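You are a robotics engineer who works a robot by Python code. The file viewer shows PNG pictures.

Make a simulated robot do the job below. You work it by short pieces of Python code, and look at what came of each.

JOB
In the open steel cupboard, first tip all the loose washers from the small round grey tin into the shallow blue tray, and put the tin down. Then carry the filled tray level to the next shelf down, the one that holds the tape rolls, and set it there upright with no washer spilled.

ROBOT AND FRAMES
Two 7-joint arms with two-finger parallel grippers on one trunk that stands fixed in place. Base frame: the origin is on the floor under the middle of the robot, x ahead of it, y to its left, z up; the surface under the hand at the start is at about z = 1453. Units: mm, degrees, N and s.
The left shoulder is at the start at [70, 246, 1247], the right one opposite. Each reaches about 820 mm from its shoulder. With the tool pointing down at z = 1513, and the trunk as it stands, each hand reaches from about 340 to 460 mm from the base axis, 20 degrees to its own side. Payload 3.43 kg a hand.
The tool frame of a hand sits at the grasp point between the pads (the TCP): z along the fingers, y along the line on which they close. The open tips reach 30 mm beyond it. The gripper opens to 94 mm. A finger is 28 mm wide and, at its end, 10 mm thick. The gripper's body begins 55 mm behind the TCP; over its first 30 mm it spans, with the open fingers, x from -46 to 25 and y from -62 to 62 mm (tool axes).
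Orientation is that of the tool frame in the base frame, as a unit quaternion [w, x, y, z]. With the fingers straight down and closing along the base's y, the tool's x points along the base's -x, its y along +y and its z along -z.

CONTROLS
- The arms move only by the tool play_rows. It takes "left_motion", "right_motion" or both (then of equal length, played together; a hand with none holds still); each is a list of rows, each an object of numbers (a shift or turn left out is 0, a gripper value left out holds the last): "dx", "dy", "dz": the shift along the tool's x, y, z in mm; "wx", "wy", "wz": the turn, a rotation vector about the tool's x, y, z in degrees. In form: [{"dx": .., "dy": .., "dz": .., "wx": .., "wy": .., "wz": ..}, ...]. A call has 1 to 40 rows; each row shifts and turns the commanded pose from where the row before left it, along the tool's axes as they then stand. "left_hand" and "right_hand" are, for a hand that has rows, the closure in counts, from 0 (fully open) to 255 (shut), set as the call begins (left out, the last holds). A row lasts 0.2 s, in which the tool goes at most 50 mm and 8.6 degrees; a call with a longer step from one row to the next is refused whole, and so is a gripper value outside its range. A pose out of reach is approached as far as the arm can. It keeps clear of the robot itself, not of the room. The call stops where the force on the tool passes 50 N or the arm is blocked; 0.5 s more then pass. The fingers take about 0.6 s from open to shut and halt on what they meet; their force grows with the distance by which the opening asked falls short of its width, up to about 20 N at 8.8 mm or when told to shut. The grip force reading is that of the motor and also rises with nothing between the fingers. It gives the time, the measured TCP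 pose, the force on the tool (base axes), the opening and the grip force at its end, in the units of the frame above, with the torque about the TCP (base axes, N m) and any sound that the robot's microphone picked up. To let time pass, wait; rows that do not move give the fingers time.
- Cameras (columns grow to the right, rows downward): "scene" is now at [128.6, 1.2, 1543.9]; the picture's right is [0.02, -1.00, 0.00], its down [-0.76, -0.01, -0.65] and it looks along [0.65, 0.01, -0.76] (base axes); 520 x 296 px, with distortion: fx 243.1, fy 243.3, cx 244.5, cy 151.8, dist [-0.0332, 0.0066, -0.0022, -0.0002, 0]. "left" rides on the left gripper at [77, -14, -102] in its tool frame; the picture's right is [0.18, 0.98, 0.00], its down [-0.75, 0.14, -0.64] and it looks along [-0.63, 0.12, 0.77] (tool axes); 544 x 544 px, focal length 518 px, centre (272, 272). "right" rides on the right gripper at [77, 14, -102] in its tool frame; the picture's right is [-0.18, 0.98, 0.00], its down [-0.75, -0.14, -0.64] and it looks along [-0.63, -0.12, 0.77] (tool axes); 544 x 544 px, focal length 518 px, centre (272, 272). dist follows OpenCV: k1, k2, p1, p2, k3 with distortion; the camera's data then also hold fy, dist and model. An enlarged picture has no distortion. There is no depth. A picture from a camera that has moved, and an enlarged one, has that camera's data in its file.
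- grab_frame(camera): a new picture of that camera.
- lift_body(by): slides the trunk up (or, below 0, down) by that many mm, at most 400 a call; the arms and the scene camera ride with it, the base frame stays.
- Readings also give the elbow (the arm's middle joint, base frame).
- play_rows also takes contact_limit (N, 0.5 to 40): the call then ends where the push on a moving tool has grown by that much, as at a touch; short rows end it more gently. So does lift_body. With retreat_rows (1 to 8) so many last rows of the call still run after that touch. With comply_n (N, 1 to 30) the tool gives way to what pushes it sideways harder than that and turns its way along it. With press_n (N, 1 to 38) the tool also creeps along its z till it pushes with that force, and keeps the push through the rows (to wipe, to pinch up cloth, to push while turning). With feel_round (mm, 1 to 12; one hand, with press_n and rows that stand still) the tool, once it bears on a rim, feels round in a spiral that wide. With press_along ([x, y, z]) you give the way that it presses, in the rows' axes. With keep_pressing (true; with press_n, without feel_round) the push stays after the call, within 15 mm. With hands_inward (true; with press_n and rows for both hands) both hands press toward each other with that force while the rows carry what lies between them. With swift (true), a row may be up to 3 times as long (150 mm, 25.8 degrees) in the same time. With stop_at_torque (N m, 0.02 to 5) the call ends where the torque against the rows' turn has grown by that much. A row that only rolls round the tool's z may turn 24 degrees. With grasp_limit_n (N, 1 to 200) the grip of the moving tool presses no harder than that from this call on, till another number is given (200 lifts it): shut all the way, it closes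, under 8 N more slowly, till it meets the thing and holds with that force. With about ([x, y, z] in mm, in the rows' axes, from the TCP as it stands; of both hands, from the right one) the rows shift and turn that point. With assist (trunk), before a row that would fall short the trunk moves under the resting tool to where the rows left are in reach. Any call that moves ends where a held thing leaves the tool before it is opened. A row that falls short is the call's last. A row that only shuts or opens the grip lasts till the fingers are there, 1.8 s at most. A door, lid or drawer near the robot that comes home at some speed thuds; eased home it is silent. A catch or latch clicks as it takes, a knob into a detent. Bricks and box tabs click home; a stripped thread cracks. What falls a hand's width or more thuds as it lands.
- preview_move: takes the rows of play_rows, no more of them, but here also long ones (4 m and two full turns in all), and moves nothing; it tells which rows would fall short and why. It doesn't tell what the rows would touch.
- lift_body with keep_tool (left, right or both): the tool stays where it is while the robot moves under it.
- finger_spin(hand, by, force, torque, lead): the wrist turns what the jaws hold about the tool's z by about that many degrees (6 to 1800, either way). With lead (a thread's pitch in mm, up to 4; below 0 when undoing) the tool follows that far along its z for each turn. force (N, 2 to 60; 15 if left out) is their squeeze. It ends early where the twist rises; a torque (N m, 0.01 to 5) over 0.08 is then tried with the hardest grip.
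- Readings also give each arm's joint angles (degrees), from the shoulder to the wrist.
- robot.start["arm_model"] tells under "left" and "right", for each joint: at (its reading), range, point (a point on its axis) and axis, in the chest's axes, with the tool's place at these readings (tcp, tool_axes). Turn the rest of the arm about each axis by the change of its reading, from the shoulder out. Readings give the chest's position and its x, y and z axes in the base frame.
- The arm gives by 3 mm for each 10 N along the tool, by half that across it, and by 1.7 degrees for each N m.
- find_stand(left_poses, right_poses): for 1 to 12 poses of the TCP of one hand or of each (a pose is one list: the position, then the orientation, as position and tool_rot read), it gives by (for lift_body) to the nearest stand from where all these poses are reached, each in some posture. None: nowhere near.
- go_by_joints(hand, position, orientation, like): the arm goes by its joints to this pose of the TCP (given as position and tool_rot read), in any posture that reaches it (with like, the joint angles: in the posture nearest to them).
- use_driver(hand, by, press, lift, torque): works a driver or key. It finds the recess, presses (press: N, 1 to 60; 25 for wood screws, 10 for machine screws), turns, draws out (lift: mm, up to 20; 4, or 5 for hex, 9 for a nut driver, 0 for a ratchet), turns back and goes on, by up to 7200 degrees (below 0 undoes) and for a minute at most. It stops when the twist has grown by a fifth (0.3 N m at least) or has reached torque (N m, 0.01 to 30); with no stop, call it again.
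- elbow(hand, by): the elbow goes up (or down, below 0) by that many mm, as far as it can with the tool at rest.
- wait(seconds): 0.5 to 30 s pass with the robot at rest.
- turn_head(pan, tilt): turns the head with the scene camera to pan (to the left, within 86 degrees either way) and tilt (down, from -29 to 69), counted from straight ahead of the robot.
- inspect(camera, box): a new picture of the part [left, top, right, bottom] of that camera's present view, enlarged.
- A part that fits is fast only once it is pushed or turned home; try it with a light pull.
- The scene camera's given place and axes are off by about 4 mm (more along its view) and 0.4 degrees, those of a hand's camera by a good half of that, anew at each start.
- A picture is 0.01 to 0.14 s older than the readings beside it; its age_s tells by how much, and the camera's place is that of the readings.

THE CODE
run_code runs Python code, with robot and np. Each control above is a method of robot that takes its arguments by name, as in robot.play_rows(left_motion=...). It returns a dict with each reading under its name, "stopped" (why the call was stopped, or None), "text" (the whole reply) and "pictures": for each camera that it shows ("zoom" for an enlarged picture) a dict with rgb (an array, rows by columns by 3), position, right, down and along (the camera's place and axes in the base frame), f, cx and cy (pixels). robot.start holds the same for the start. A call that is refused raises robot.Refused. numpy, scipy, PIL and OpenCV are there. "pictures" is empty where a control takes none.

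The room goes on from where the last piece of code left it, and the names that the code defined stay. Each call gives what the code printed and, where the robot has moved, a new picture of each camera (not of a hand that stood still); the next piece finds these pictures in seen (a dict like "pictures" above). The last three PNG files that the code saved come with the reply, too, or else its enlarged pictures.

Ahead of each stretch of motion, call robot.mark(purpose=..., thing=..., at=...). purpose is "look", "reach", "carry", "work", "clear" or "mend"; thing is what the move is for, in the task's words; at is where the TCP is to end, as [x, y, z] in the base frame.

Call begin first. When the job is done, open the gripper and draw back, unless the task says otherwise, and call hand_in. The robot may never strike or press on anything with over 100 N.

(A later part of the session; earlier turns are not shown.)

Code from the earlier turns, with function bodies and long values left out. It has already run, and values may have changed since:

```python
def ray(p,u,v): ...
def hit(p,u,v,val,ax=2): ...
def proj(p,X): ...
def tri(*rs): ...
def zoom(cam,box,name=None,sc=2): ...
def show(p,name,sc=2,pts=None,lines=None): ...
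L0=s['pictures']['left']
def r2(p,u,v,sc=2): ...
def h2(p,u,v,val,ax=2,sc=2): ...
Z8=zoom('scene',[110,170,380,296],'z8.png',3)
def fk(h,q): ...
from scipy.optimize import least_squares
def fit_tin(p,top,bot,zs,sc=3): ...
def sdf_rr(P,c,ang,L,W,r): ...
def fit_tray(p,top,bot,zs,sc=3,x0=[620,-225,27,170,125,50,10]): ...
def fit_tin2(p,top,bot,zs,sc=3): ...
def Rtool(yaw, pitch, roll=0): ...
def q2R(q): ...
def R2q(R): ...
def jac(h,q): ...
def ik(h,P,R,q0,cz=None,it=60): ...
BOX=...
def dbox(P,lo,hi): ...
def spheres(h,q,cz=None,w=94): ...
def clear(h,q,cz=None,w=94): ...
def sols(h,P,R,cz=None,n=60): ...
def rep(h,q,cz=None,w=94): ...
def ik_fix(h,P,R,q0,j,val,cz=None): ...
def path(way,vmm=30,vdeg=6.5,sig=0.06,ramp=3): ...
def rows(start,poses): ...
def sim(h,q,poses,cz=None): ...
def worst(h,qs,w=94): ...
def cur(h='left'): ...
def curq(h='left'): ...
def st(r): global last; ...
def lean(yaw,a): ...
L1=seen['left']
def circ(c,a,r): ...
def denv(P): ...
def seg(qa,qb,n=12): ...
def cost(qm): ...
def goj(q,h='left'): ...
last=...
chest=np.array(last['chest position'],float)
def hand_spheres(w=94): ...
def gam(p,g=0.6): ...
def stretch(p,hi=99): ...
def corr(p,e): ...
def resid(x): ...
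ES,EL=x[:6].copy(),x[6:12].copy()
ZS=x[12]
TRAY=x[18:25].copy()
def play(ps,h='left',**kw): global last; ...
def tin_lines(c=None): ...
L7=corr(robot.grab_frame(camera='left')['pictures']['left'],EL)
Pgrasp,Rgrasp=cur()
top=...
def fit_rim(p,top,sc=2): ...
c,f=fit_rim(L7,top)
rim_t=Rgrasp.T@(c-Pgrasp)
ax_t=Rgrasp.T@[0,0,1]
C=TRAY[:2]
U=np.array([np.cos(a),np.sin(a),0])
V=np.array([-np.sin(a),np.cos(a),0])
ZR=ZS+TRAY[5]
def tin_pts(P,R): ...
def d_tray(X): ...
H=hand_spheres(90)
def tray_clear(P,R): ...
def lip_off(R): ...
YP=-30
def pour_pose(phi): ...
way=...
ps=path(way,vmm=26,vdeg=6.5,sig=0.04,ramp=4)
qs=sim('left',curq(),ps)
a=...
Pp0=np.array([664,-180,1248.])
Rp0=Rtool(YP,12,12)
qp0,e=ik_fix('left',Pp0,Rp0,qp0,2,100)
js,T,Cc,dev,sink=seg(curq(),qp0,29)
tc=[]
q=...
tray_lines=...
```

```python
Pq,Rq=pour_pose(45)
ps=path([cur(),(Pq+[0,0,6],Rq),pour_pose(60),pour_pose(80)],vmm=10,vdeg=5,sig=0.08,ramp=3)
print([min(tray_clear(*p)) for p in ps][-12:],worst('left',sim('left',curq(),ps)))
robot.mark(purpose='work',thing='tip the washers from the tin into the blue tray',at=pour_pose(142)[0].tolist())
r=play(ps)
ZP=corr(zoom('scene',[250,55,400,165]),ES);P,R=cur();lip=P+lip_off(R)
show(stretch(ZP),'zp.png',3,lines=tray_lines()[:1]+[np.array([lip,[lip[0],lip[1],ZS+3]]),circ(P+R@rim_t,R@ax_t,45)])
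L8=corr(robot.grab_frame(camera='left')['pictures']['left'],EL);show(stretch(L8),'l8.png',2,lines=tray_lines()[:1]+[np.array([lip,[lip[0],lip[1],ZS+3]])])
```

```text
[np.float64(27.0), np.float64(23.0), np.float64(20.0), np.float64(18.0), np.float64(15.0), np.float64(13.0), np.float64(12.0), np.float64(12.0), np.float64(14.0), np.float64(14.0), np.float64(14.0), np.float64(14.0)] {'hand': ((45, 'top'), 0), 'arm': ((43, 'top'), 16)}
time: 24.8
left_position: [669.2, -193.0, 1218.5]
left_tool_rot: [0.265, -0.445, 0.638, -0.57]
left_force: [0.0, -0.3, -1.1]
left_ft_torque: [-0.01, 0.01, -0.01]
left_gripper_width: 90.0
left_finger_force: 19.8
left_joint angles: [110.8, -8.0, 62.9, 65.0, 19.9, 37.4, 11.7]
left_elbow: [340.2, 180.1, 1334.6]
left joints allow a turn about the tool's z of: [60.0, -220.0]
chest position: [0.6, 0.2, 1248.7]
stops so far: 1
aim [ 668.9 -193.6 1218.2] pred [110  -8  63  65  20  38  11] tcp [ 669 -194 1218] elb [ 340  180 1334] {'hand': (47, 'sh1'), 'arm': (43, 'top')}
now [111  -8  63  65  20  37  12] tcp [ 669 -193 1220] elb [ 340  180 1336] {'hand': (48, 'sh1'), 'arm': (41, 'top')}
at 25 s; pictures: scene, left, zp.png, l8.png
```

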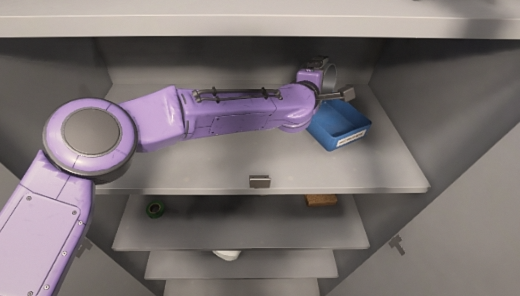

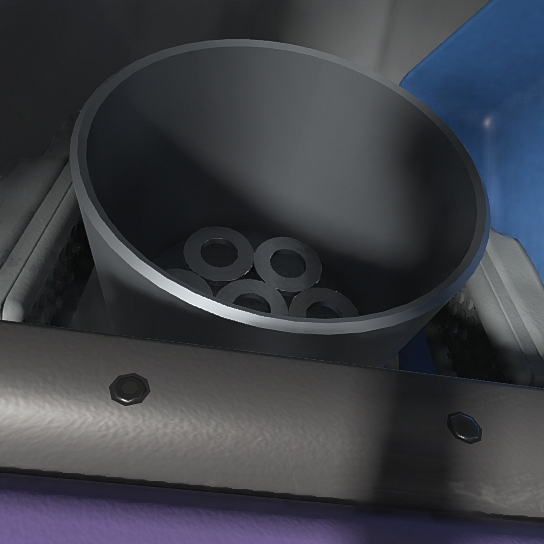

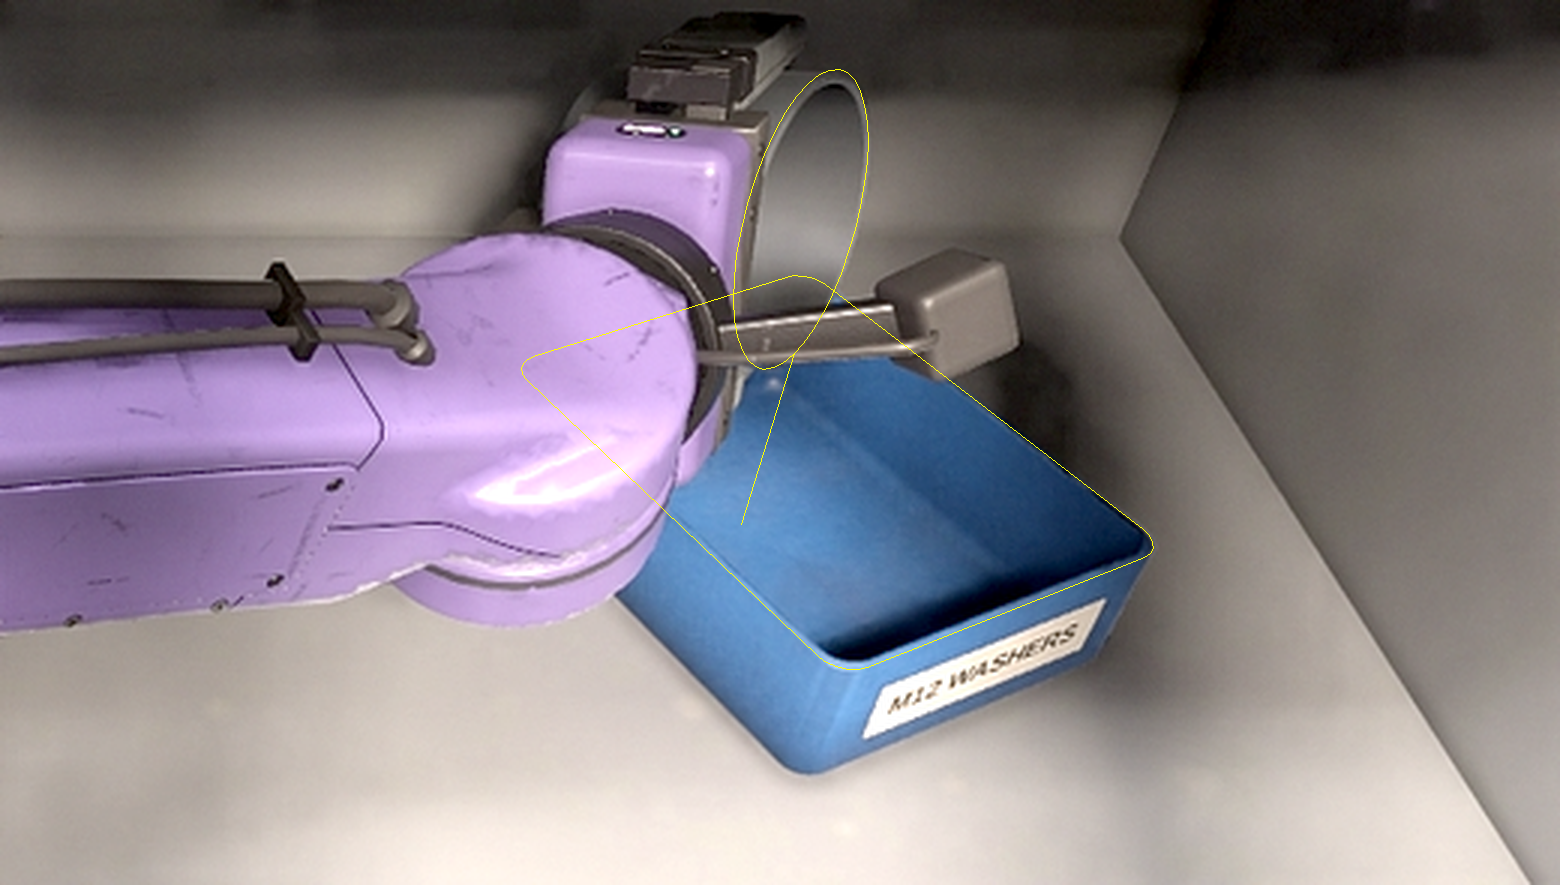

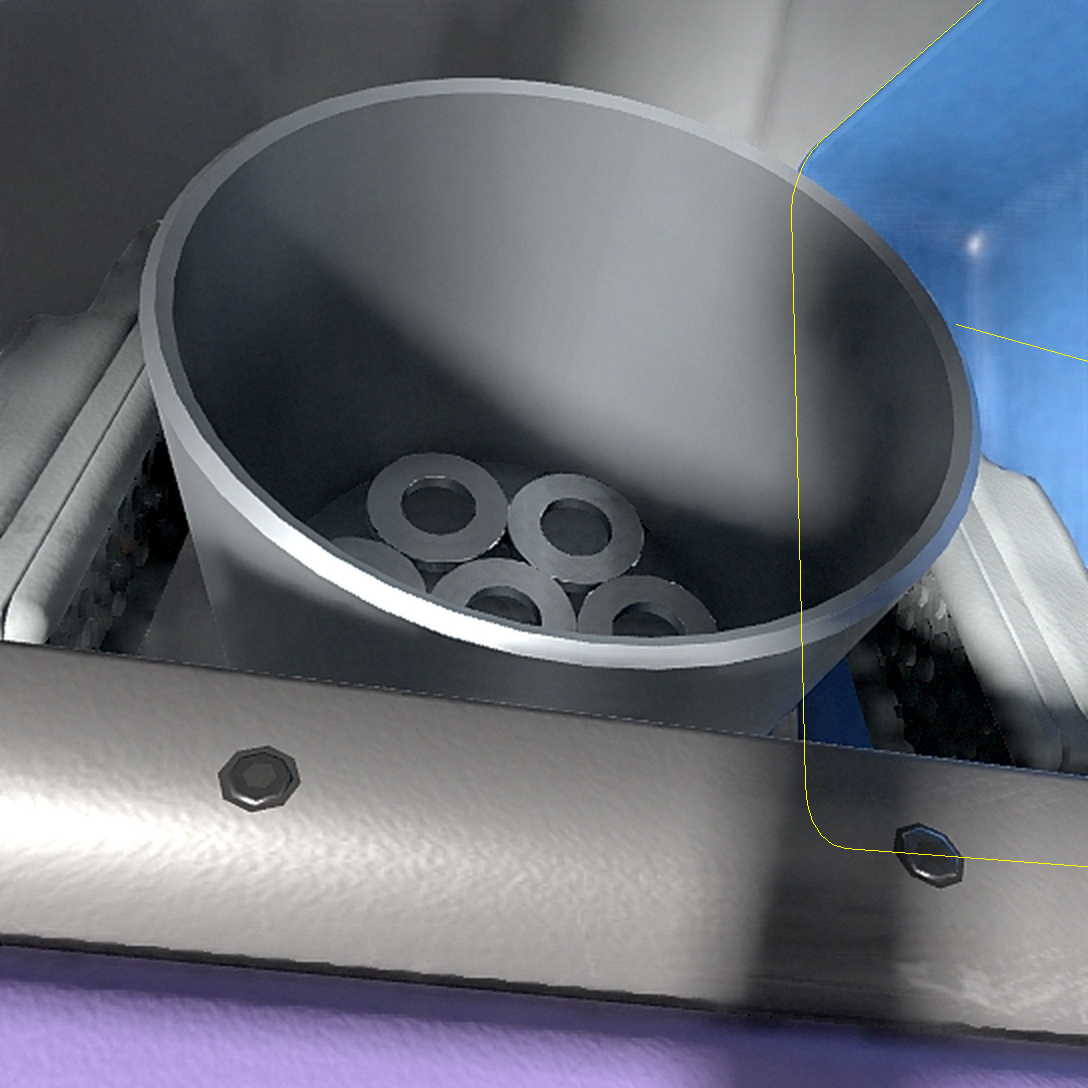

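```python
def pp(phi):
    P,R=pour_pose(phi);k=min(1,(phi-80)/12);return P+k*(np.array([0,0,-4.])+4*V+2*U),R
ps=path([cur()]+[pp(f) for f in(92,105,120,135)],vmm=4,vdeg=1.8,sig=0.05,ramp=2)
ps+=[ps[-1]]*2
print(len(ps),min(min(tray_clear(*p)) for p in ps),worst('left',sim('left',curq(),ps)))
robot.mark(purpose='work',thing='tip the washers from the tin into the blue tray',at=ps[-1][0].tolist())
r=play(ps)
ZP=corr(zoom('scene',[270,70,390,160]),ES);show(stretch(ZP),'zp.png',3)
L9=corr(robot.grab_frame(camera='left')['pictures']['left'],EL);show(stretch(L9),'l9.png',2)
```

```text
35 11.0 {'hand': ((43, 'sh1'), 9), 'arm': ((23, 'top'), 24)}
time: 31.8
left_position: [640.6, -218.9, 1210.7]
left_tool_rot: [0.5, -0.101, 0.77, -0.384]
left_force: [-0.5, 1.2, -0.1]
left_mean force: [-0.48, 0.41, -0.97]
left_ft_torque: [0.04, 0.04, 0.02]
left_gripper_width: 90.0
left_finger_force: 20.2
left_joint angles: [118.9, -15.7, 53.3, 66.8, 22.8, 38.2, -30.2]
left_elbow: [318.2, 147.0, 1364.8]
left joints allow a turn about the tool's z of: [20.0, -240.0]
chest position: [1.0, -0.2, 1246.7]
stops so far: 1
aim [ 642.6 -219.1 1212. ] pred [125 -21  44  66  26  33 -18] tcp [ 643 -219 1212] elb [ 298  123 1381] {'hand': (52, 'sh1'), 'arm': (24, 'top')}
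now [119 -16  53  67  23  38 -30] tcp [ 641 -219 1214] elb [ 317  145 1365] {'hand': (54, 'sh1'), 'arm': (28, 'top')}
at 32 s; pictures: scene, left, zp.png, l9.png
```

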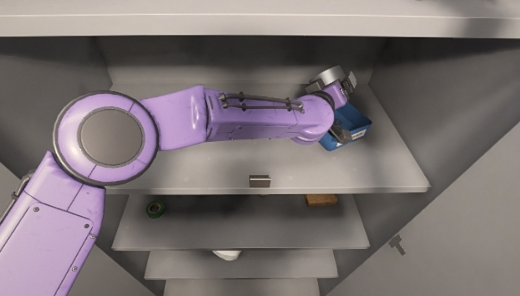

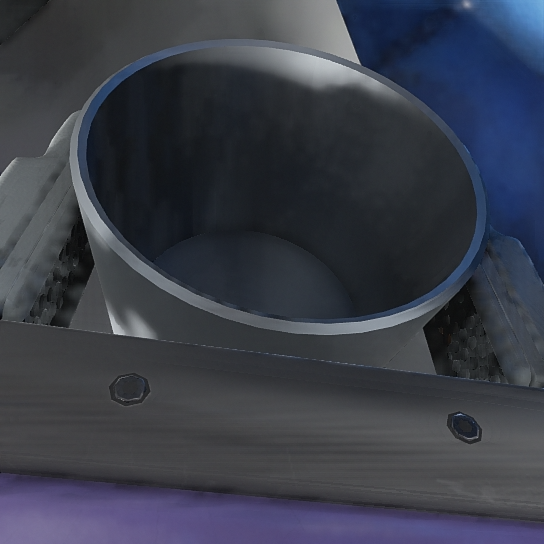

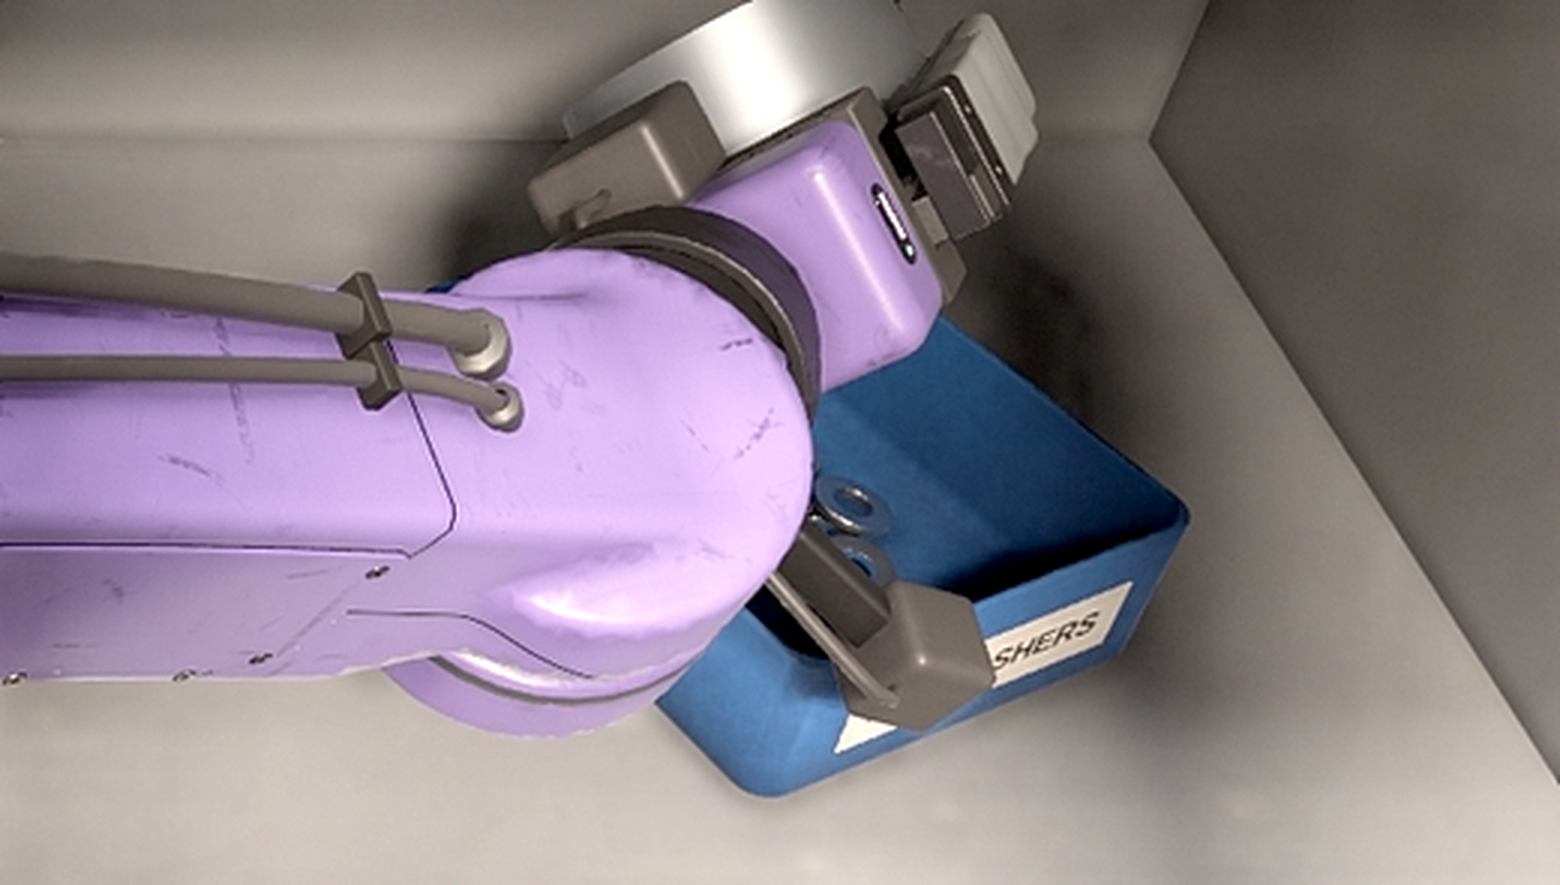

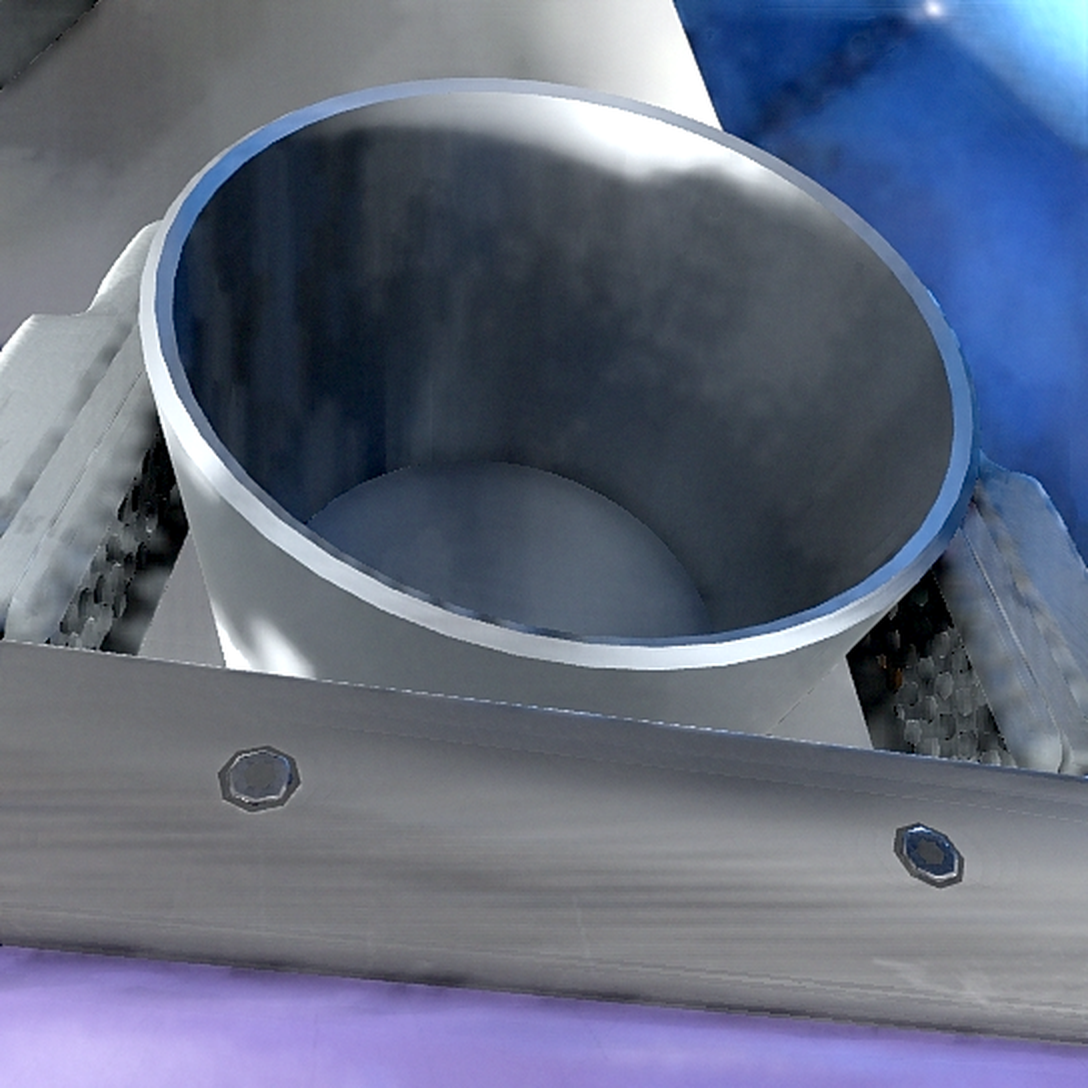

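```python
way=[cur(),(np.array([655,-200,1226.]),Rtool(YP,12,85)),(np.array([668,-150,1238.]),Rtool(-25,12,35)),(np.array([690,-20,1228.]),Rtool(-3,12,0)),(np.array([735,205,1192.]),Rtool(37,12)),(Pgrasp+[0,0,12],Rgrasp)]
ps=path(way,vmm=28,vdeg=7.5,sig=0.035,ramp=3)
qs=sim('left',curq(),ps)
print(len(ps),min(min(tray_clear(*p)) for p in ps),worst('left',qs))
robot.mark(purpose='carry',thing='small round grey tin',at=Pgrasp.tolist())
if len(ps)<=40 and worst('left',qs)['arm'][0][0]>18:
    r=play(ps)
    ZP=corr(zoom('scene',[280,85,385,155]),ES);show(stretch(ZP),'zp.png',3)
```

```text
33 15.0 {'hand': ((24, 'sh1'), 32), 'arm': ((30, 'top'), 0)}
time: 38.9
left_position: [749.7, 242.0, 1162.1]
left_tool_rot: [-0.218, 0.731, 0.268, 0.589]
left_force: [-0.3, -0.2, -0.5]
left_ft_torque: [0.05, 0.0, -0.01]
left_gripper_width: 90.0
left_finger_force: 20.4
left_joint angles: [89.8, 22.6, 82.7, 66.5, -16.3, 99.9, 64.6]
left_elbow: [350.7, 329.7, 1242.1]
left joints allow a turn about the tool's z of: [280.0, -130.0]
chest position: [1.3, 0.2, 1246.6]
stops so far: 1
aim [ 748.3  241.8 1161.7] pred [ 89  23  84  67 -18 100  64] tcp [ 748  242 1162] elb [ 348  332 1240] {'hand': (24, 'sh1'), 'arm': (32, 'dl')}
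now [ 90  23  83  66 -16 100  65] tcp [ 750  243 1165] elb [ 349  331 1244] {'hand': (23, 'back'), 'arm': (33, 'dl')}
at 39 s; pictures: scene, left, zp.png
```

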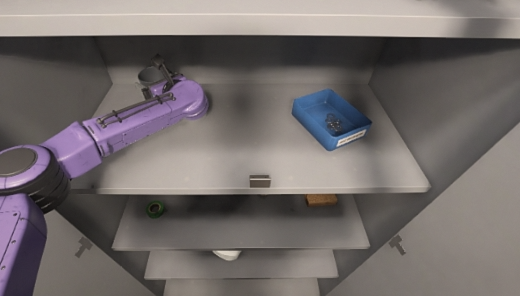

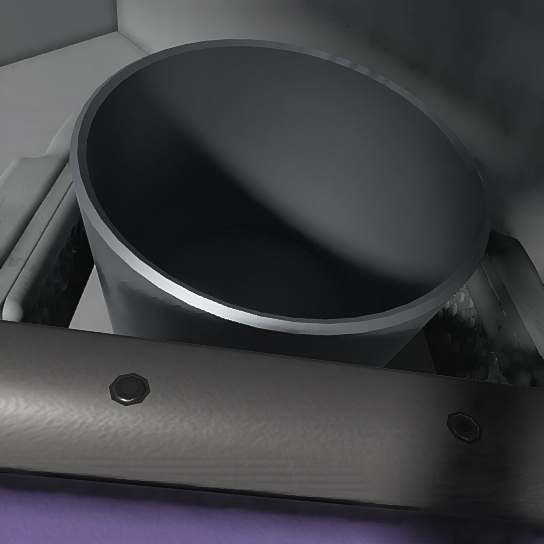

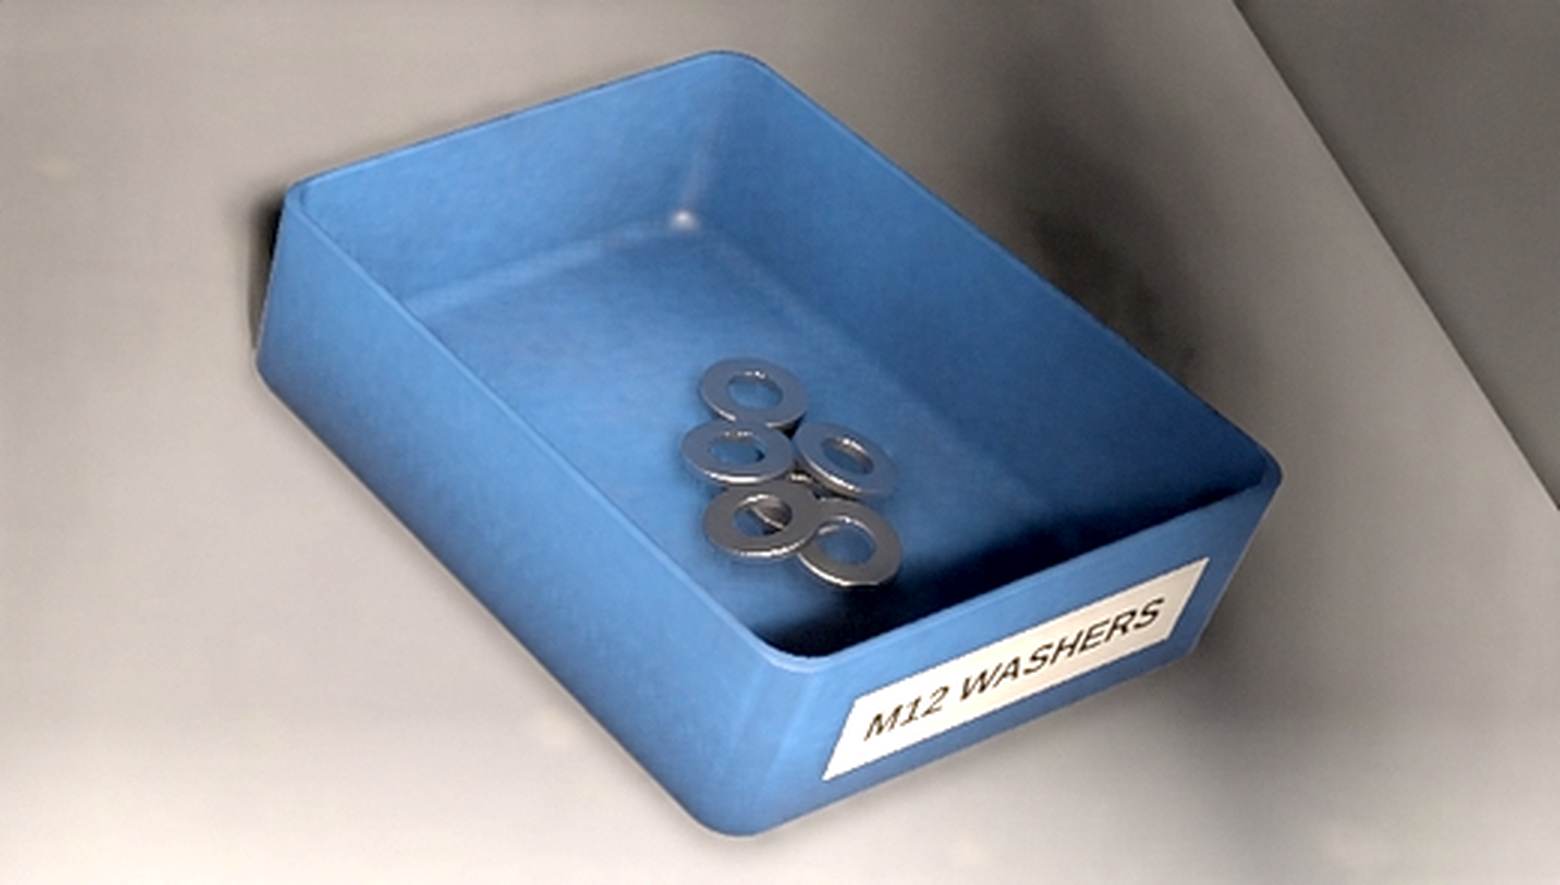

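```python
P,R=cur()
robot.mark(purpose='carry',thing='small round grey tin',at=Pgrasp.tolist())
r=play([(P+[0,0,-d],R) for d in(4,8,10.5,12,13,13.8)],contact_limit=3)
L10=corr(robot.grab_frame(camera='left')['pictures']['left'],EL)
```

```text
time: 40.6
left_position: [750.7, 242.0, 1150.2]
left_tool_rot: [-0.218, 0.731, 0.268, 0.589]
left_force: [-0.3, 0.9, -0.1]
left_ft_torque: [0.02, -0.01, -0.02]
left_gripper_width: 90.0
left_finger_force: 20.4
left_joint angles: [88.7, 22.2, 82.1, 66.0, -16.8, 99.4, 66.1]
left_elbow: [349.4, 326.2, 1238.7]
left joints allow a turn about the tool's z of: [280.0, -120.0]
chest position: [1.1, 0.1, 1246.6]
stops so far: 1
aim [ 749.7  242.  1148.3] pred [ 88  22  82  66 -17  99  66] tcp [ 750  242 1148] elb [ 349  329 1236] {'hand': (10, 'sh1'), 'arm': (28, 'sh1')}
now [ 89  22  82  66 -17  99  66] tcp [ 750  242 1152] elb [ 349  329 1238] {'hand': (14, 'sh1'), 'arm': (31, 'sh1')}
at 41 s; pictures: scene, left
```

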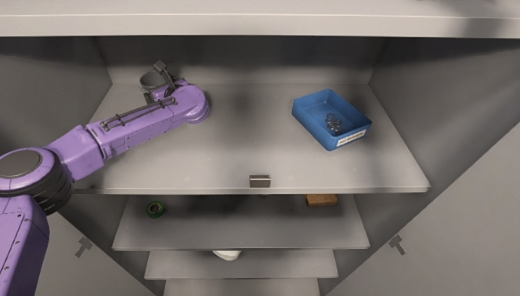

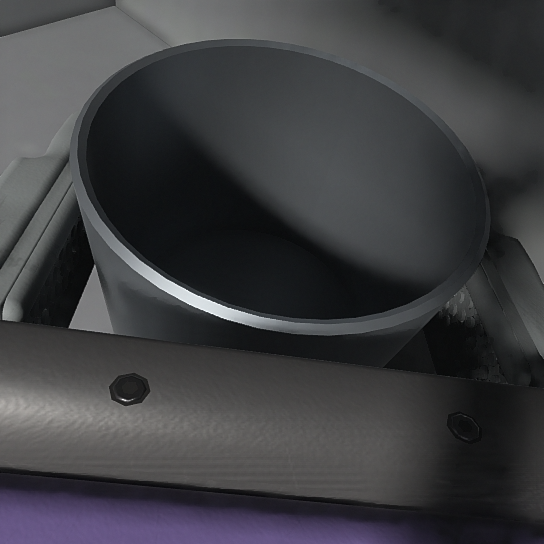

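```python
P,R=cur();Pb=P+R@[0,0,-85]
robot.mark(purpose='clear',thing='small round grey tin',at=Pb.tolist())
r=play([(P,R)]*4+path([(P,R),(Pb,R)],vmm=16,ramp=3),left_hand=0)
chest=np.array(last['chest position'],float)
L11=corr(robot.grab_frame(camera='left')['pictures']['left'],EL);show(stretch(L11),'l11.png',2,lines=tin_lines())
L0c=corr(L0,EL);L1c=corr(L1,EL);Z8c=corr(Z8,ES)
print('front edge',hit(L0c,200,3,ZS),hit(L0c,540,74,ZS),h2(L1c,600,245,ZS),h2(Z8c,400,137,ZS,sc=3),h2(Z8c,1200,147,ZS,sc=3))
print('lip',h2(Z8c,800,175,427,0,3),h2(L1c,600,222,427,0))
print('sh2',h2(Z8c,40,467,427,0,3),h2(Z8c,1503,485,427,0,3),h2(L1c,941,88,427,0))
for n,uv in dict(green=(283,303),tape2=(890,184),corkL=(1148,252),corkR=(1312,241),limit=(650,173)).items(): print(n,h2(Z8c,*uv,760,sc=3))
```

```text
time: 43.6
left_position: [688.3, 185.9, 1166.9]
left_tool_rot: [-0.217, 0.732, 0.268, 0.588]
left_force: [0.8, 0.3, 0.2]
left_ft_torque: [-0.06, 0.01, -0.01]
left_gripper_width: 94.0
left_finger_force: 0.0
left_joint angles: [94.5, 22.9, 77.8, 82.1, -21.0, 118.8, 61.1]
left_elbow: [346.3, 332.0, 1260.4]
left joints allow a turn about the tool's z of: [280.0, -140.0]
chest position: [1.1, 0.0, 1246.3]
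stops so far: 1
aim [ 687.5  188.1 1168.2] pred [ 95  23  77  82 -20 118  62] tcp [ 687  188 1168] elb [ 348  332 1266] {'hand': (30, 'sh1'), 'arm': (31, 'dl')}
now [ 94  23  78  82 -21 119  61] tcp [ 688  188 1170] elb [ 348  333 1264] {'hand': (32, 'sh1'), 'arm': (31, 'dl')}
front edge [ 426.5   86.5 1105.4] [ 427.   355.4 1105.4] [ 425.   172.6 1105.4] [ 424.8  144.7 1105.4] [ 424.  -163.6 1105.4]
lip [ 427.   -10.1 1077.9] [ 427.   174.1 1078.5]
sh2 [427.  423.1 759.2] [ 427.  -423.6  755. ] [427.  424.4 747.6]
green [531.7 308.  760. ]
tape2 [623.5 -76.8 760. ]
corkL [ 574.1 -241.5  760. ]
corkR [ 583.4 -349.9  760. ]
limit [630.2  84.7 760. ]
at 44 s; pictures: scene, left, l11.png
```

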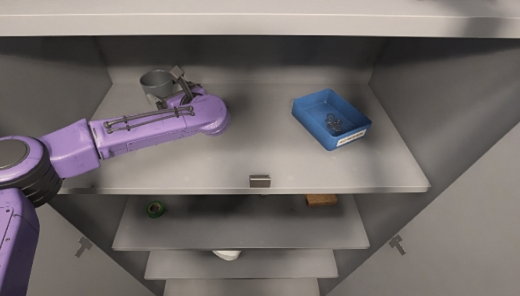

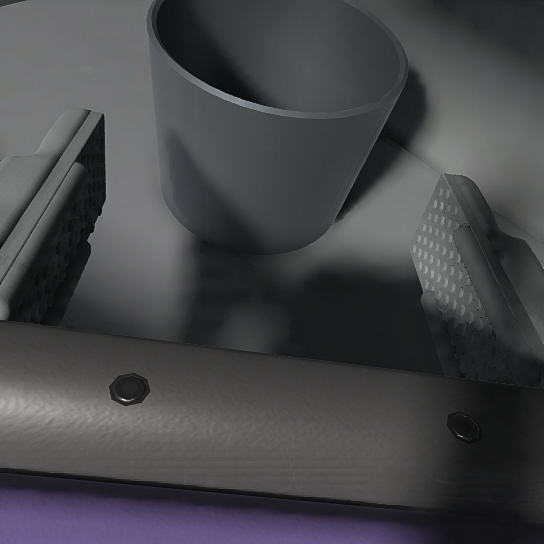

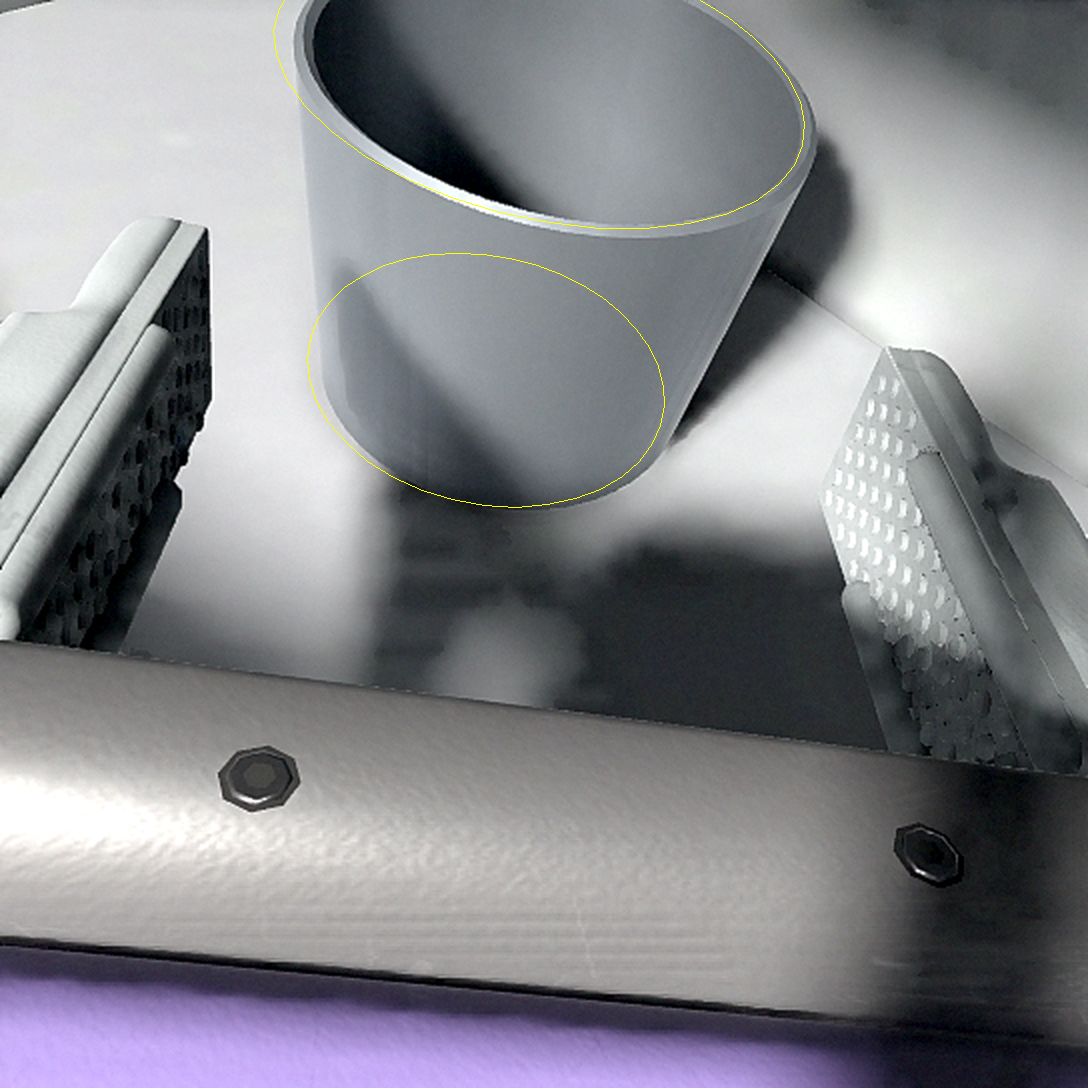

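```python
ZS2=757.5
BOX.update({'sh2':([422,-430,730],[850,450,758]),'top':([420,-430,1425],[850,450,1453])})
PIT=45
Rt=Rtool(TRAY[2]-90,PIT);Pt=np.r_[C,ZS+40]-(TRAY[3]/2-1.3)*U+9*V
Ptp=Pt+[0,0,52]+12*V
print(Pt,Ptp)
wayA=[cur(),(np.array([640,20,1205.]),Rtool(0,25)),(Ptp+[0,60,22],Rtool(-55,42)),(Ptp,Rt)]
psA=path(wayA,vmm=30,vdeg=7.5,sig=0.05);qA=sim('left',curq(),psA);print(len(psA),worst('left',qA))
for q in qA[::4]+qA[-1:]:rep('left',q)
qg=sim('left',qA[-1],path([(Ptp,Rt),(Pt,Rt)]))[-1];rep('left',qg,w=3)
R9=Rtool(-90,PIT)
def tray_pts(P,R):
    X=np.vstack(tray_lines());X=np.vstack([X,(X[:-1]+X[1:])/2,(3*X[:-1]+X[1:])/4,(X[:-1]+3*X[1:])/4]);return (X-Pt)@Rt@R.T+P
def tray_env(ps): return min(min((round(float(v.min())),k,i) for k,v in denv(tray_pts(*p)).items()) for i,p in enumerate(ps))
for yo,ye in [(-200,-60),(-200,40),(-150,40)]:
    wayB=[(Pt,Rt),(Pt+[0,0,22],Rt),(np.array([232,yo,1165.]),R9),(np.array([232,(yo+ye)/2,825.]),R9),(np.array([452,ye,815.]),R9)]
    psB=path(wayB,vmm=30,sig=0.01);qB=sim('left',qg,psB);print(yo,ye,len(psB),worst('left',qB[3:],3),tray_env(psB[3:]))
    for q in qB[::5]+qB[-1:]:rep('left',q,w=3)
    print(robot.preview_move(left_motion=rows(cur(),wayA[1:]+wayB))['text'])
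```

```text
[ 554.1 -265.2 1145.4] [ 548.9 -254.5 1197.4]
19 {'hand': ((30, 'sh1'), 0), 'arm': ((24, 'dl'), 4)}
[ 94  23  78  83 -21 118  61] tcp [ 687  181 1168] elb [ 349  332 1262] {'hand': (30, 'sh1'), 'arm': (31, 'dl')}
[ 93  25  87  95 -10 105  56] tcp [ 660   89 1189] elb [ 346  340 1261] {'hand': (60, 'sh1'), 'arm': (24, 'dl')}
[90 21 98 98  8 87 45] tcp [ 622  -22 1208] elb [ 352  323 1252] {'hand': (66, 'top'), 'arm': (40, 'dl')}
[ 89  11 104  90  33  75  22] tcp [ 576 -131 1215] elb [ 361  274 1250] {'hand': (52, 'top'), 'arm': (40, 'top')}
[ 90  -7 107  66  54  70  -7] tcp [ 549 -236 1204] elb [ 355  183 1253] {'hand': (59, 'top'), 'arm': (34, 'top')}
[ 90 -11 107  59  57  70 -13] tcp [ 549 -254 1197] elb [ 349  161 1253] {'hand': (63, 'sh1'), 'arm': (38, 'top')}
[ 84 -13 105  57  55  65 -13] tcp [ 554 -265 1145] elb [ 345  151 1227] {'hand': (11, 'sh1'), 'arm': (61, 'catch')}
-200 -60 34 {'hand': ((28, 'sh2'), 29), 'arm': ((-17, 'sh1'), 30)} (17, 'sh2', 29)
[ 85 -13 105  57  55  65 -13] tcp [ 554 -265 1150] elb [ 345  151 1230] {'hand': (16, 'sh1'), 'arm': (65, 'catch')}
[ 85  -2 104  87  53  70  -3] tcp [ 444 -243 1167] elb [ 359  210 1226] {'hand': (32, 'sh1'), 'arm': (70, 'top')}
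[ 83   4 103 114  49  74   6] tcp [ 297 -213 1165] elb [ 361  238 1220] {'hand': (102, 'sh1'), 'arm': (68, 'sh1')}
[ 76   9  92 126  38  68  12] tcp [ 232 -183 1083] elb [ 353  262 1176] {'hand': (127, 'sh1'), 'arm': (37, 'sh1')}
[ 61  17  76 122  22  53  13] tcp [ 232 -153  936] elb [ 318  304 1103] {'hand': (148, 'sh1'), 'arm': (42, 'sh1')}
[ 55  22  70 108  25  33  10] tcp [ 267 -119  823] elb [ 294  328 1078] {'hand': (123, 'sh2'), 'arm': (47, 'dl')}
[ 72  20  61  90  99  15 -43] tcp [409 -74 817] elb [ 334  322 1148] {'hand': (30, 'sh2'), 'arm': (-14, 'sh1')}
[ 67  22  70  81 107  26 -62] tcp [452 -60 815] elb [ 323  328 1127] {'hand': (28, 'sh2'), 'arm': (-17, 'sh1')}
every row is in reach
-200 40 36 {'hand': ((28, 'sh2'), 31), 'arm': ((-54, 'sh1'), 32)} (17, 'sh2', 31)
[ 85 -13 105  57  55  65 -13] tcp [ 554 -265 1150] elb [ 345  151 1230] {'hand': (15, 'sh1'), 'arm': (65, 'catch')}
[ 85  -2 104  86  53  70  -4] tcp [ 447 -244 1167] elb [ 359  208 1226] {'hand': (32, 'sh1'), 'arm': (70, 'top')}
[ 83   4 103 113  50  74   5] tcp [ 304 -215 1166] elb [ 361  237 1220] {'hand': (98, 'sh1'), 'arm': (68, 'sh1')}
[ 77  10  94 128  40  70  12] tcp [ 232 -176 1097] elb [ 354  267 1182] {'hand': (128, 'sh1'), 'arm': (41, 'sh1')}
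[ 63  23  78 129  24  55  12] tcp [ 232 -128  960] elb [ 317  331 1116] {'hand': (140, 'sh1'), 'arm': (39, 'dl')}
[ 51  31  70 117  18  35   9] tcp [237 -78 827] elb [ 270  371 1075] {'hand': (150, 'sh2'), 'arm': (9, 'dl')}
[ 83  27  44 104  69   1  -3] tcp [362  -9 819] elb [ 335  357 1195] {'hand': (57, 'sh2'), 'arm': (0, 'sh1')}
[ 97   8  19  89  72 -32  32] tcp [452  40 815] elb [ 360  278 1255] {'hand': (28, 'sh2'), 'arm': (-54, 'sh1')}
[ 97   8  19  89  72 -32  32] tcp [452  40 815] elb [ 360  278 1255] {'hand': (28, 'sh2'), 'arm': (-54, 'sh1')}
every row is in reach
-150 40 35 {'hand': ((28, 'sh2'), 30), 'arm': ((-54, 'sh1'), 31)} (17, 'sh2', 30)
[ 85 -13 105  57  55  65 -13] tcp [ 554 -265 1150] elb [ 346  151 1230] {'hand': (16, 'sh1'), 'arm': (65, 'catch')}
[ 84   1 104  90  53  71  -4] tcp [ 448 -227 1167] elb [ 360  224 1224] {'hand': (32, 'sh1'), 'arm': (70, 'top')}
[ 82  11 104 119  51  74   4] tcp [ 307 -177 1166] elb [ 359  275 1216] {'hand': (84, 'catch'), 'arm': (65, 'sh1')}
[ 75  19  95 136  41  70  10] tcp [ 232 -131 1098] elb [ 346  314 1178] {'hand': (128, 'sh1'), 'arm': (43, 'sh1')}
[ 61  31  78 134  24  54   7] tcp [232 -91 954] elb [ 297  372 1113] {'hand': (143, 'sh1'), 'arm': (3, 'dl')}
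[ 51  37  70 118  23  32   3] tcp [246 -49 825] elb [ 258  397 1083] {'hand': (140, 'sh2'), 'arm': (-15, 'dl')}
[ 93  18  31 102  78 -14   5] tcp [383  10 818] elb [ 352  320 1237] {'hand': (41, 'sh2'), 'arm': (-15, 'sh1')}
[ 97   9  20  89  71 -32  32] tcp [452  40 815] elb [ 360  280 1254] {'hand': (28, 'sh2'), 'arm': (-54, 'sh1')}
every row is in reach
at 44 s; pictures: scene
```

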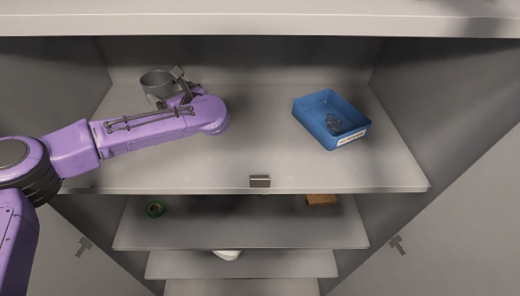

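```python
for ym in (-190,-140):
    wayB=[(Pt,Rt),(Pt+[0,0,22],Rt),(np.array([232,-210,1165.]),R9),(np.array([232,ym,830.]),R9)]
    psB=path(wayB,vmm=30,sig=0.01);qB=sim('left',qg,psB);print('ym',ym,worst('left',qB[3:],3));rep('left',qB[-1],w=3)
    for q1 in (45,35,25,15):
        q,e=ik_fix('left',*psB[-1],qB[-1],0,q1);print('  from',end=' ');rep('left',q,w=3)
        psC=path([psB[-1],(np.array([452,50,820.]),R9)],vmm=20);qC=sim('left',q,psC);print('    to',end=' ');rep('left',qC[-1],w=3);print('      ',worst('left',qC,3),min(q[5] for q in qC).round())
```

```text
ym -190 {'hand': ((32, 'sh1'), 0), 'arm': ((26, 'sh1'), 14)}
[ 51   9  71 101  18  40  14] tcp [ 232 -190  830] elb [ 291  262 1056] {'hand': (155, 'sh2'), 'arm': (71, 'sh1')}
  from [ 45  10  76 101  18  44   6] tcp [ 232 -190  830] elb [ 271  270 1036] {'hand': (155, 'sh2'), 'arm': (95, 'sh1')}
    to [ 63  40  76  90 108  33 -78] tcp [452  50 820] elb [ 281  412 1132] {'hand': (33, 'sh2'), 'arm': (-34, 'dl')}
       {'hand': ((33, 'sh2'), 17), 'arm': ((-34, 'dl'), 19)} 18.0
  from [ 35  12  85 101  18  49  -8] tcp [ 232 -190  830] elb [ 235  277 1008] {'hand': (155, 'sh2'), 'arm': (108, 'dl')}
    to [ 52  41  91  90  93  42 -75] tcp [452  50 820] elb [ 257  416 1100] {'hand': (33, 'sh2'), 'arm': (-32, 'dl')}
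       {'hand': ((33, 'sh2'), 17), 'arm': ((-32, 'dl'), 18)} 34.0
  from [ 25  12  94 101  16  54 -20] tcp [ 232 -190  830] elb [195 277 985] {'hand': (155, 'sh2'), 'arm': (116, 'dl')}
    to [ 40  40 106  90  80  51 -76] tcp [452  50 820] elb [ 232  411 1069] {'hand': (33, 'sh2'), 'arm': (-23, 'dl')}
       {'hand': ((33, 'sh2'), 17), 'arm': ((-23, 'dl'), 19)} 45.0
  from [ 15  10 103 101  12  59 -32] tcp [ 232 -190  830] elb [153 271 968] {'hand': (155, 'sh2'), 'arm': (131, 'dl')}
    to [ 30  37 120  90  69  60 -79] tcp [452  50 820] elb [ 208  399 1040] {'hand': (33, 'sh2'), 'arm': (-6, 'dl')}
       {'hand': ((33, 'sh2'), 17), 'arm': ((-6, 'dl'), 18)} 55.0
ym -140 {'hand': ((32, 'sh1'), 0), 'arm': ((27, 'sh1'), 15)}
[ 51  18  70 109  16  39  13] tcp [ 232 -140  830] elb [ 285  311 1061] {'hand': (155, 'sh2'), 'arm': (64, 'dl')}
  from [ 45  20  76 109  18  42   4] tcp [ 232 -140  830] elb [ 265  319 1042] {'hand': (155, 'sh2'), 'arm': (61, 'dl')}
    to [ 64  40  75  90 110  33 -79] tcp [452  50 820] elb [ 283  411 1135] {'hand': (33, 'sh2'), 'arm': (-33, 'dl')}
       {'hand': ((33, 'sh2'), 15), 'arm': ((-33, 'dl'), 16)} 16.0
  from [ 35  22  85 109  18  47  -9] tcp [ 232 -140  830] elb [ 229  326 1016] {'hand': (155, 'sh2'), 'arm': (61, 'dl')}
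    to [ 53  41  90  90  94  41 -76] tcp [452  50 820] elb [ 259  416 1103] {'hand': (33, 'sh2'), 'arm': (-33, 'dl')}
       {'hand': ((33, 'sh2'), 15), 'arm': ((-33, 'dl'), 16)} 33.0
  from [ 25  22  94 109  18  52 -20] tcp [ 232 -140  830] elb [191 326 994] {'hand': (155, 'sh2'), 'arm': (68, 'dl')}
    to [ 42  40 104  90  82  49 -76] tcp [452  50 820] elb [ 236  412 1073] {'hand': (33, 'sh2'), 'arm': (-25, 'dl')}
       {'hand': ((33, 'sh2'), 15), 'arm': ((-25, 'dl'), 16)} 43.0
  from [ 15  20 103 109  16  57 -32] tcp [ 232 -140  830] elb [151 320 976] {'hand': (155, 'sh2'), 'arm': (83, 'dl')}
    to [ 32  38 117  90  71  58 -78] tcp [452  50 820] elb [ 213  402 1046] {'hand': (33, 'sh2'), 'arm': (-10, 'dl')}
       {'hand': ((33, 'sh2'), 15), 'arm': ((-10, 'dl'), 16)} 53.0
at 44 s; pictures: none, as the robot has not moved
```

```python
RE=Rtool(0,PIT)
wayB=[(Pt,Rt),(Pt+[0,0,22],Rt),(np.array([232,-210,1165.]),R9),(np.array([232,-190,830.]),R9)]
psB=path(wayB,vmm=30,sig=0.01);qB=sim('left',qg,psB)
for ye in (-120,-85):
    psC=path([psB[-1],(np.array([517,ye,800.]),RE)],vmm=20);qC=sim('left',qB[-1],psC);print(ye,worst('left',qC,3),tray_env(psC),max(tray_pts(*p)[:,0].max() for p in psC))
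    for q in qC[::4]+qC[-1:]:rep('left',q,w=3)
    X=tray_pts(*psC[-1]);print(X.min(0),X.max(0))
    print(robot.preview_move(left_motion=rows(cur(),wayA[1:]+wayB+[psC[len(psC)//2],psC[-1]]))['text'])
```

```text
-120 {'hand': ((13, 'sh2'), 16), 'arm': ((73, 'sh1'), 0)} (2, 'sh2', 16) 591.238791485814
[ 51   9  72 101  17  41  15] tcp [ 235 -189  830] elb [ 289  263 1055] {'hand': (153, 'sh2'), 'arm': (73, 'sh1')}
[43 12 80 99  0 50 28] tcp [ 298 -174  823] elb [ 263  279 1031] {'hand': (112, 'sh2'), 'arm': (100, 'dl')}
[ 37  10  88  93 -16  62  41] tcp [ 374 -155  815] elb [ 246  268 1015] {'hand': (41, 'sh2'), 'arm': (115, 'dl')}
[ 36   3  94  79 -26  73  52] tcp [ 450 -136  807] elb [ 244  230 1013] {'hand': (20, 'sh2'), 'arm': (113, 'sh1')}
[ 38  -8 100  60 -31  78  61] tcp [ 514 -121  800] elb [ 249  177 1027] {'hand': (13, 'sh2'), 'arm': (90, 'sh1')}
[ 38  -9 100  59 -31  78  62] tcp [ 517 -120  800] elb [ 250  173 1028] {'hand': (13, 'sh2'), 'arm': (88, 'sh1')}
[ 460.8 -121.3  760. ] [591.2  50.2 807.7]
every row is in reach
-85 {'hand': ((13, 'sh2'), 17), 'arm': ((73, 'sh1'), 0)} (2, 'sh2', 17) 591.238791485814
[ 51   9  72 101  17  41  15] tcp [ 235 -189  830] elb [ 289  264 1055] {'hand': (153, 'sh2'), 'arm': (73, 'sh1')}
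[ 43  14  79 101   0  49  27] tcp [ 294 -167  823] elb [ 264  286 1033] {'hand': (116, 'sh2'), 'arm': (93, 'dl')}
[ 38  14  87  97 -15  60  39] tcp [ 366 -141  816] elb [ 246  286 1017] {'hand': (48, 'sh2'), 'arm': (97, 'dl')}
[ 36   9  93  87 -25  71  50] tcp [ 437 -115  808] elb [ 242  263 1011] {'hand': (21, 'sh2'), 'arm': (117, 'sh1')}
[ 37   1  99  71 -30  79  59] tcp [505 -89 801] elb [ 249  221 1018] {'hand': (14, 'sh2'), 'arm': (94, 'sh1')}
[ 38  -1 100  68 -31  80  60] tcp [517 -85 800] elb [ 251  212 1021] {'hand': (13, 'sh2'), 'arm': (90, 'sh1')}
[460.8 -86.3 760. ] [591.2  85.2 807.7]
every row is in reach
at 44 s; pictures: scene
```

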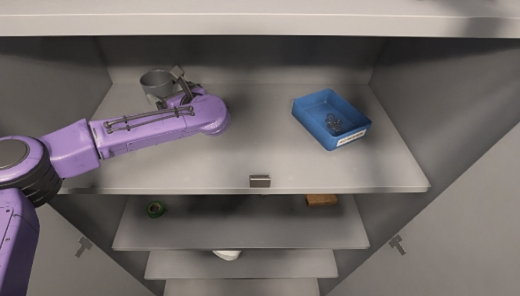

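```python
wayA=[cur(),(np.array([655,-10,1203.]),Rtool(3,24)),(Ptp+[4,55,18],Rtool(-53,41)),(Ptp,Rt)]
psA=path(wayA,vmm=30,vdeg=7.5,sig=0.05);qA=sim('left',curq(),psA);w=worst('left',qA);print(len(psA),w)
H=hand_spheres(34)
print('tin',min((np.linalg.norm((H[:,:3]@R.T+P)[:,:2]-[752,243],axis=1)-H[:,3]-45).min() for P,R in psA),'tray',[int((d_tray(H[:,:3]@R.T+P)-H[:,3]).min()) for P,R in psA[-8:]])
robot.mark(purpose='reach',thing='shallow blue tray',at=Pt.tolist())
if w['arm'][0][0]>=24:
    r=play(psA,left_hand=163)
    L12=corr(robot.grab_frame(camera='left')['pictures']['left'],EL);P,R=cur()
    show(stretch(L12),'l12.png',2,lines=tray_lines()+[np.array([P+R@[xx,yy,30],Pt+Rt@[xx,yy,30]]) for xx in(-13,13) for yy in(-17,17)])
```

```text
20 {'hand': ((30, 'sh1'), 0), 'arm': ((32, 'dl'), 0)}
tin 14.336459074053892 tray [41, 34, 32, 32, 27, 23, 23, 24]
time: 48.0
left_position: [547.9, -252.3, 1195.2]
left_tool_rot: [0.2, 0.784, -0.49, 0.324]
left_force: [0.1, 0.5, 0.0]
left_ft_torque: [0.03, 0.0, -0.04]
left_gripper_width: 33.1
left_finger_force: 0.1
left_joint angles: [89.0, -11.0, 107.3, 60.3, 55.7, 70.6, -12.8]
left_elbow: [348.3, 164.6, 1251.8]
left joints allow a turn about the tool's z of: [160.0, -200.0]
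chest position: [1.0, -0.4, 1246.9]
stops so far: 1
aim [ 548.9 -254.5 1197.4] pred [ 89 -12 108  59  55  71 -14] tcp [ 549 -254 1197] elb [ 349  160 1250] {'hand': (63, 'sh1'), 'arm': (38, 'top')}
now [ 89 -11 107  60  56  71 -13] tcp [ 548 -252 1195] elb [ 350  163 1250] {'hand': (60, 'sh1'), 'arm': (40, 'top')}
at 48 s; pictures: scene, left, l12.png
```

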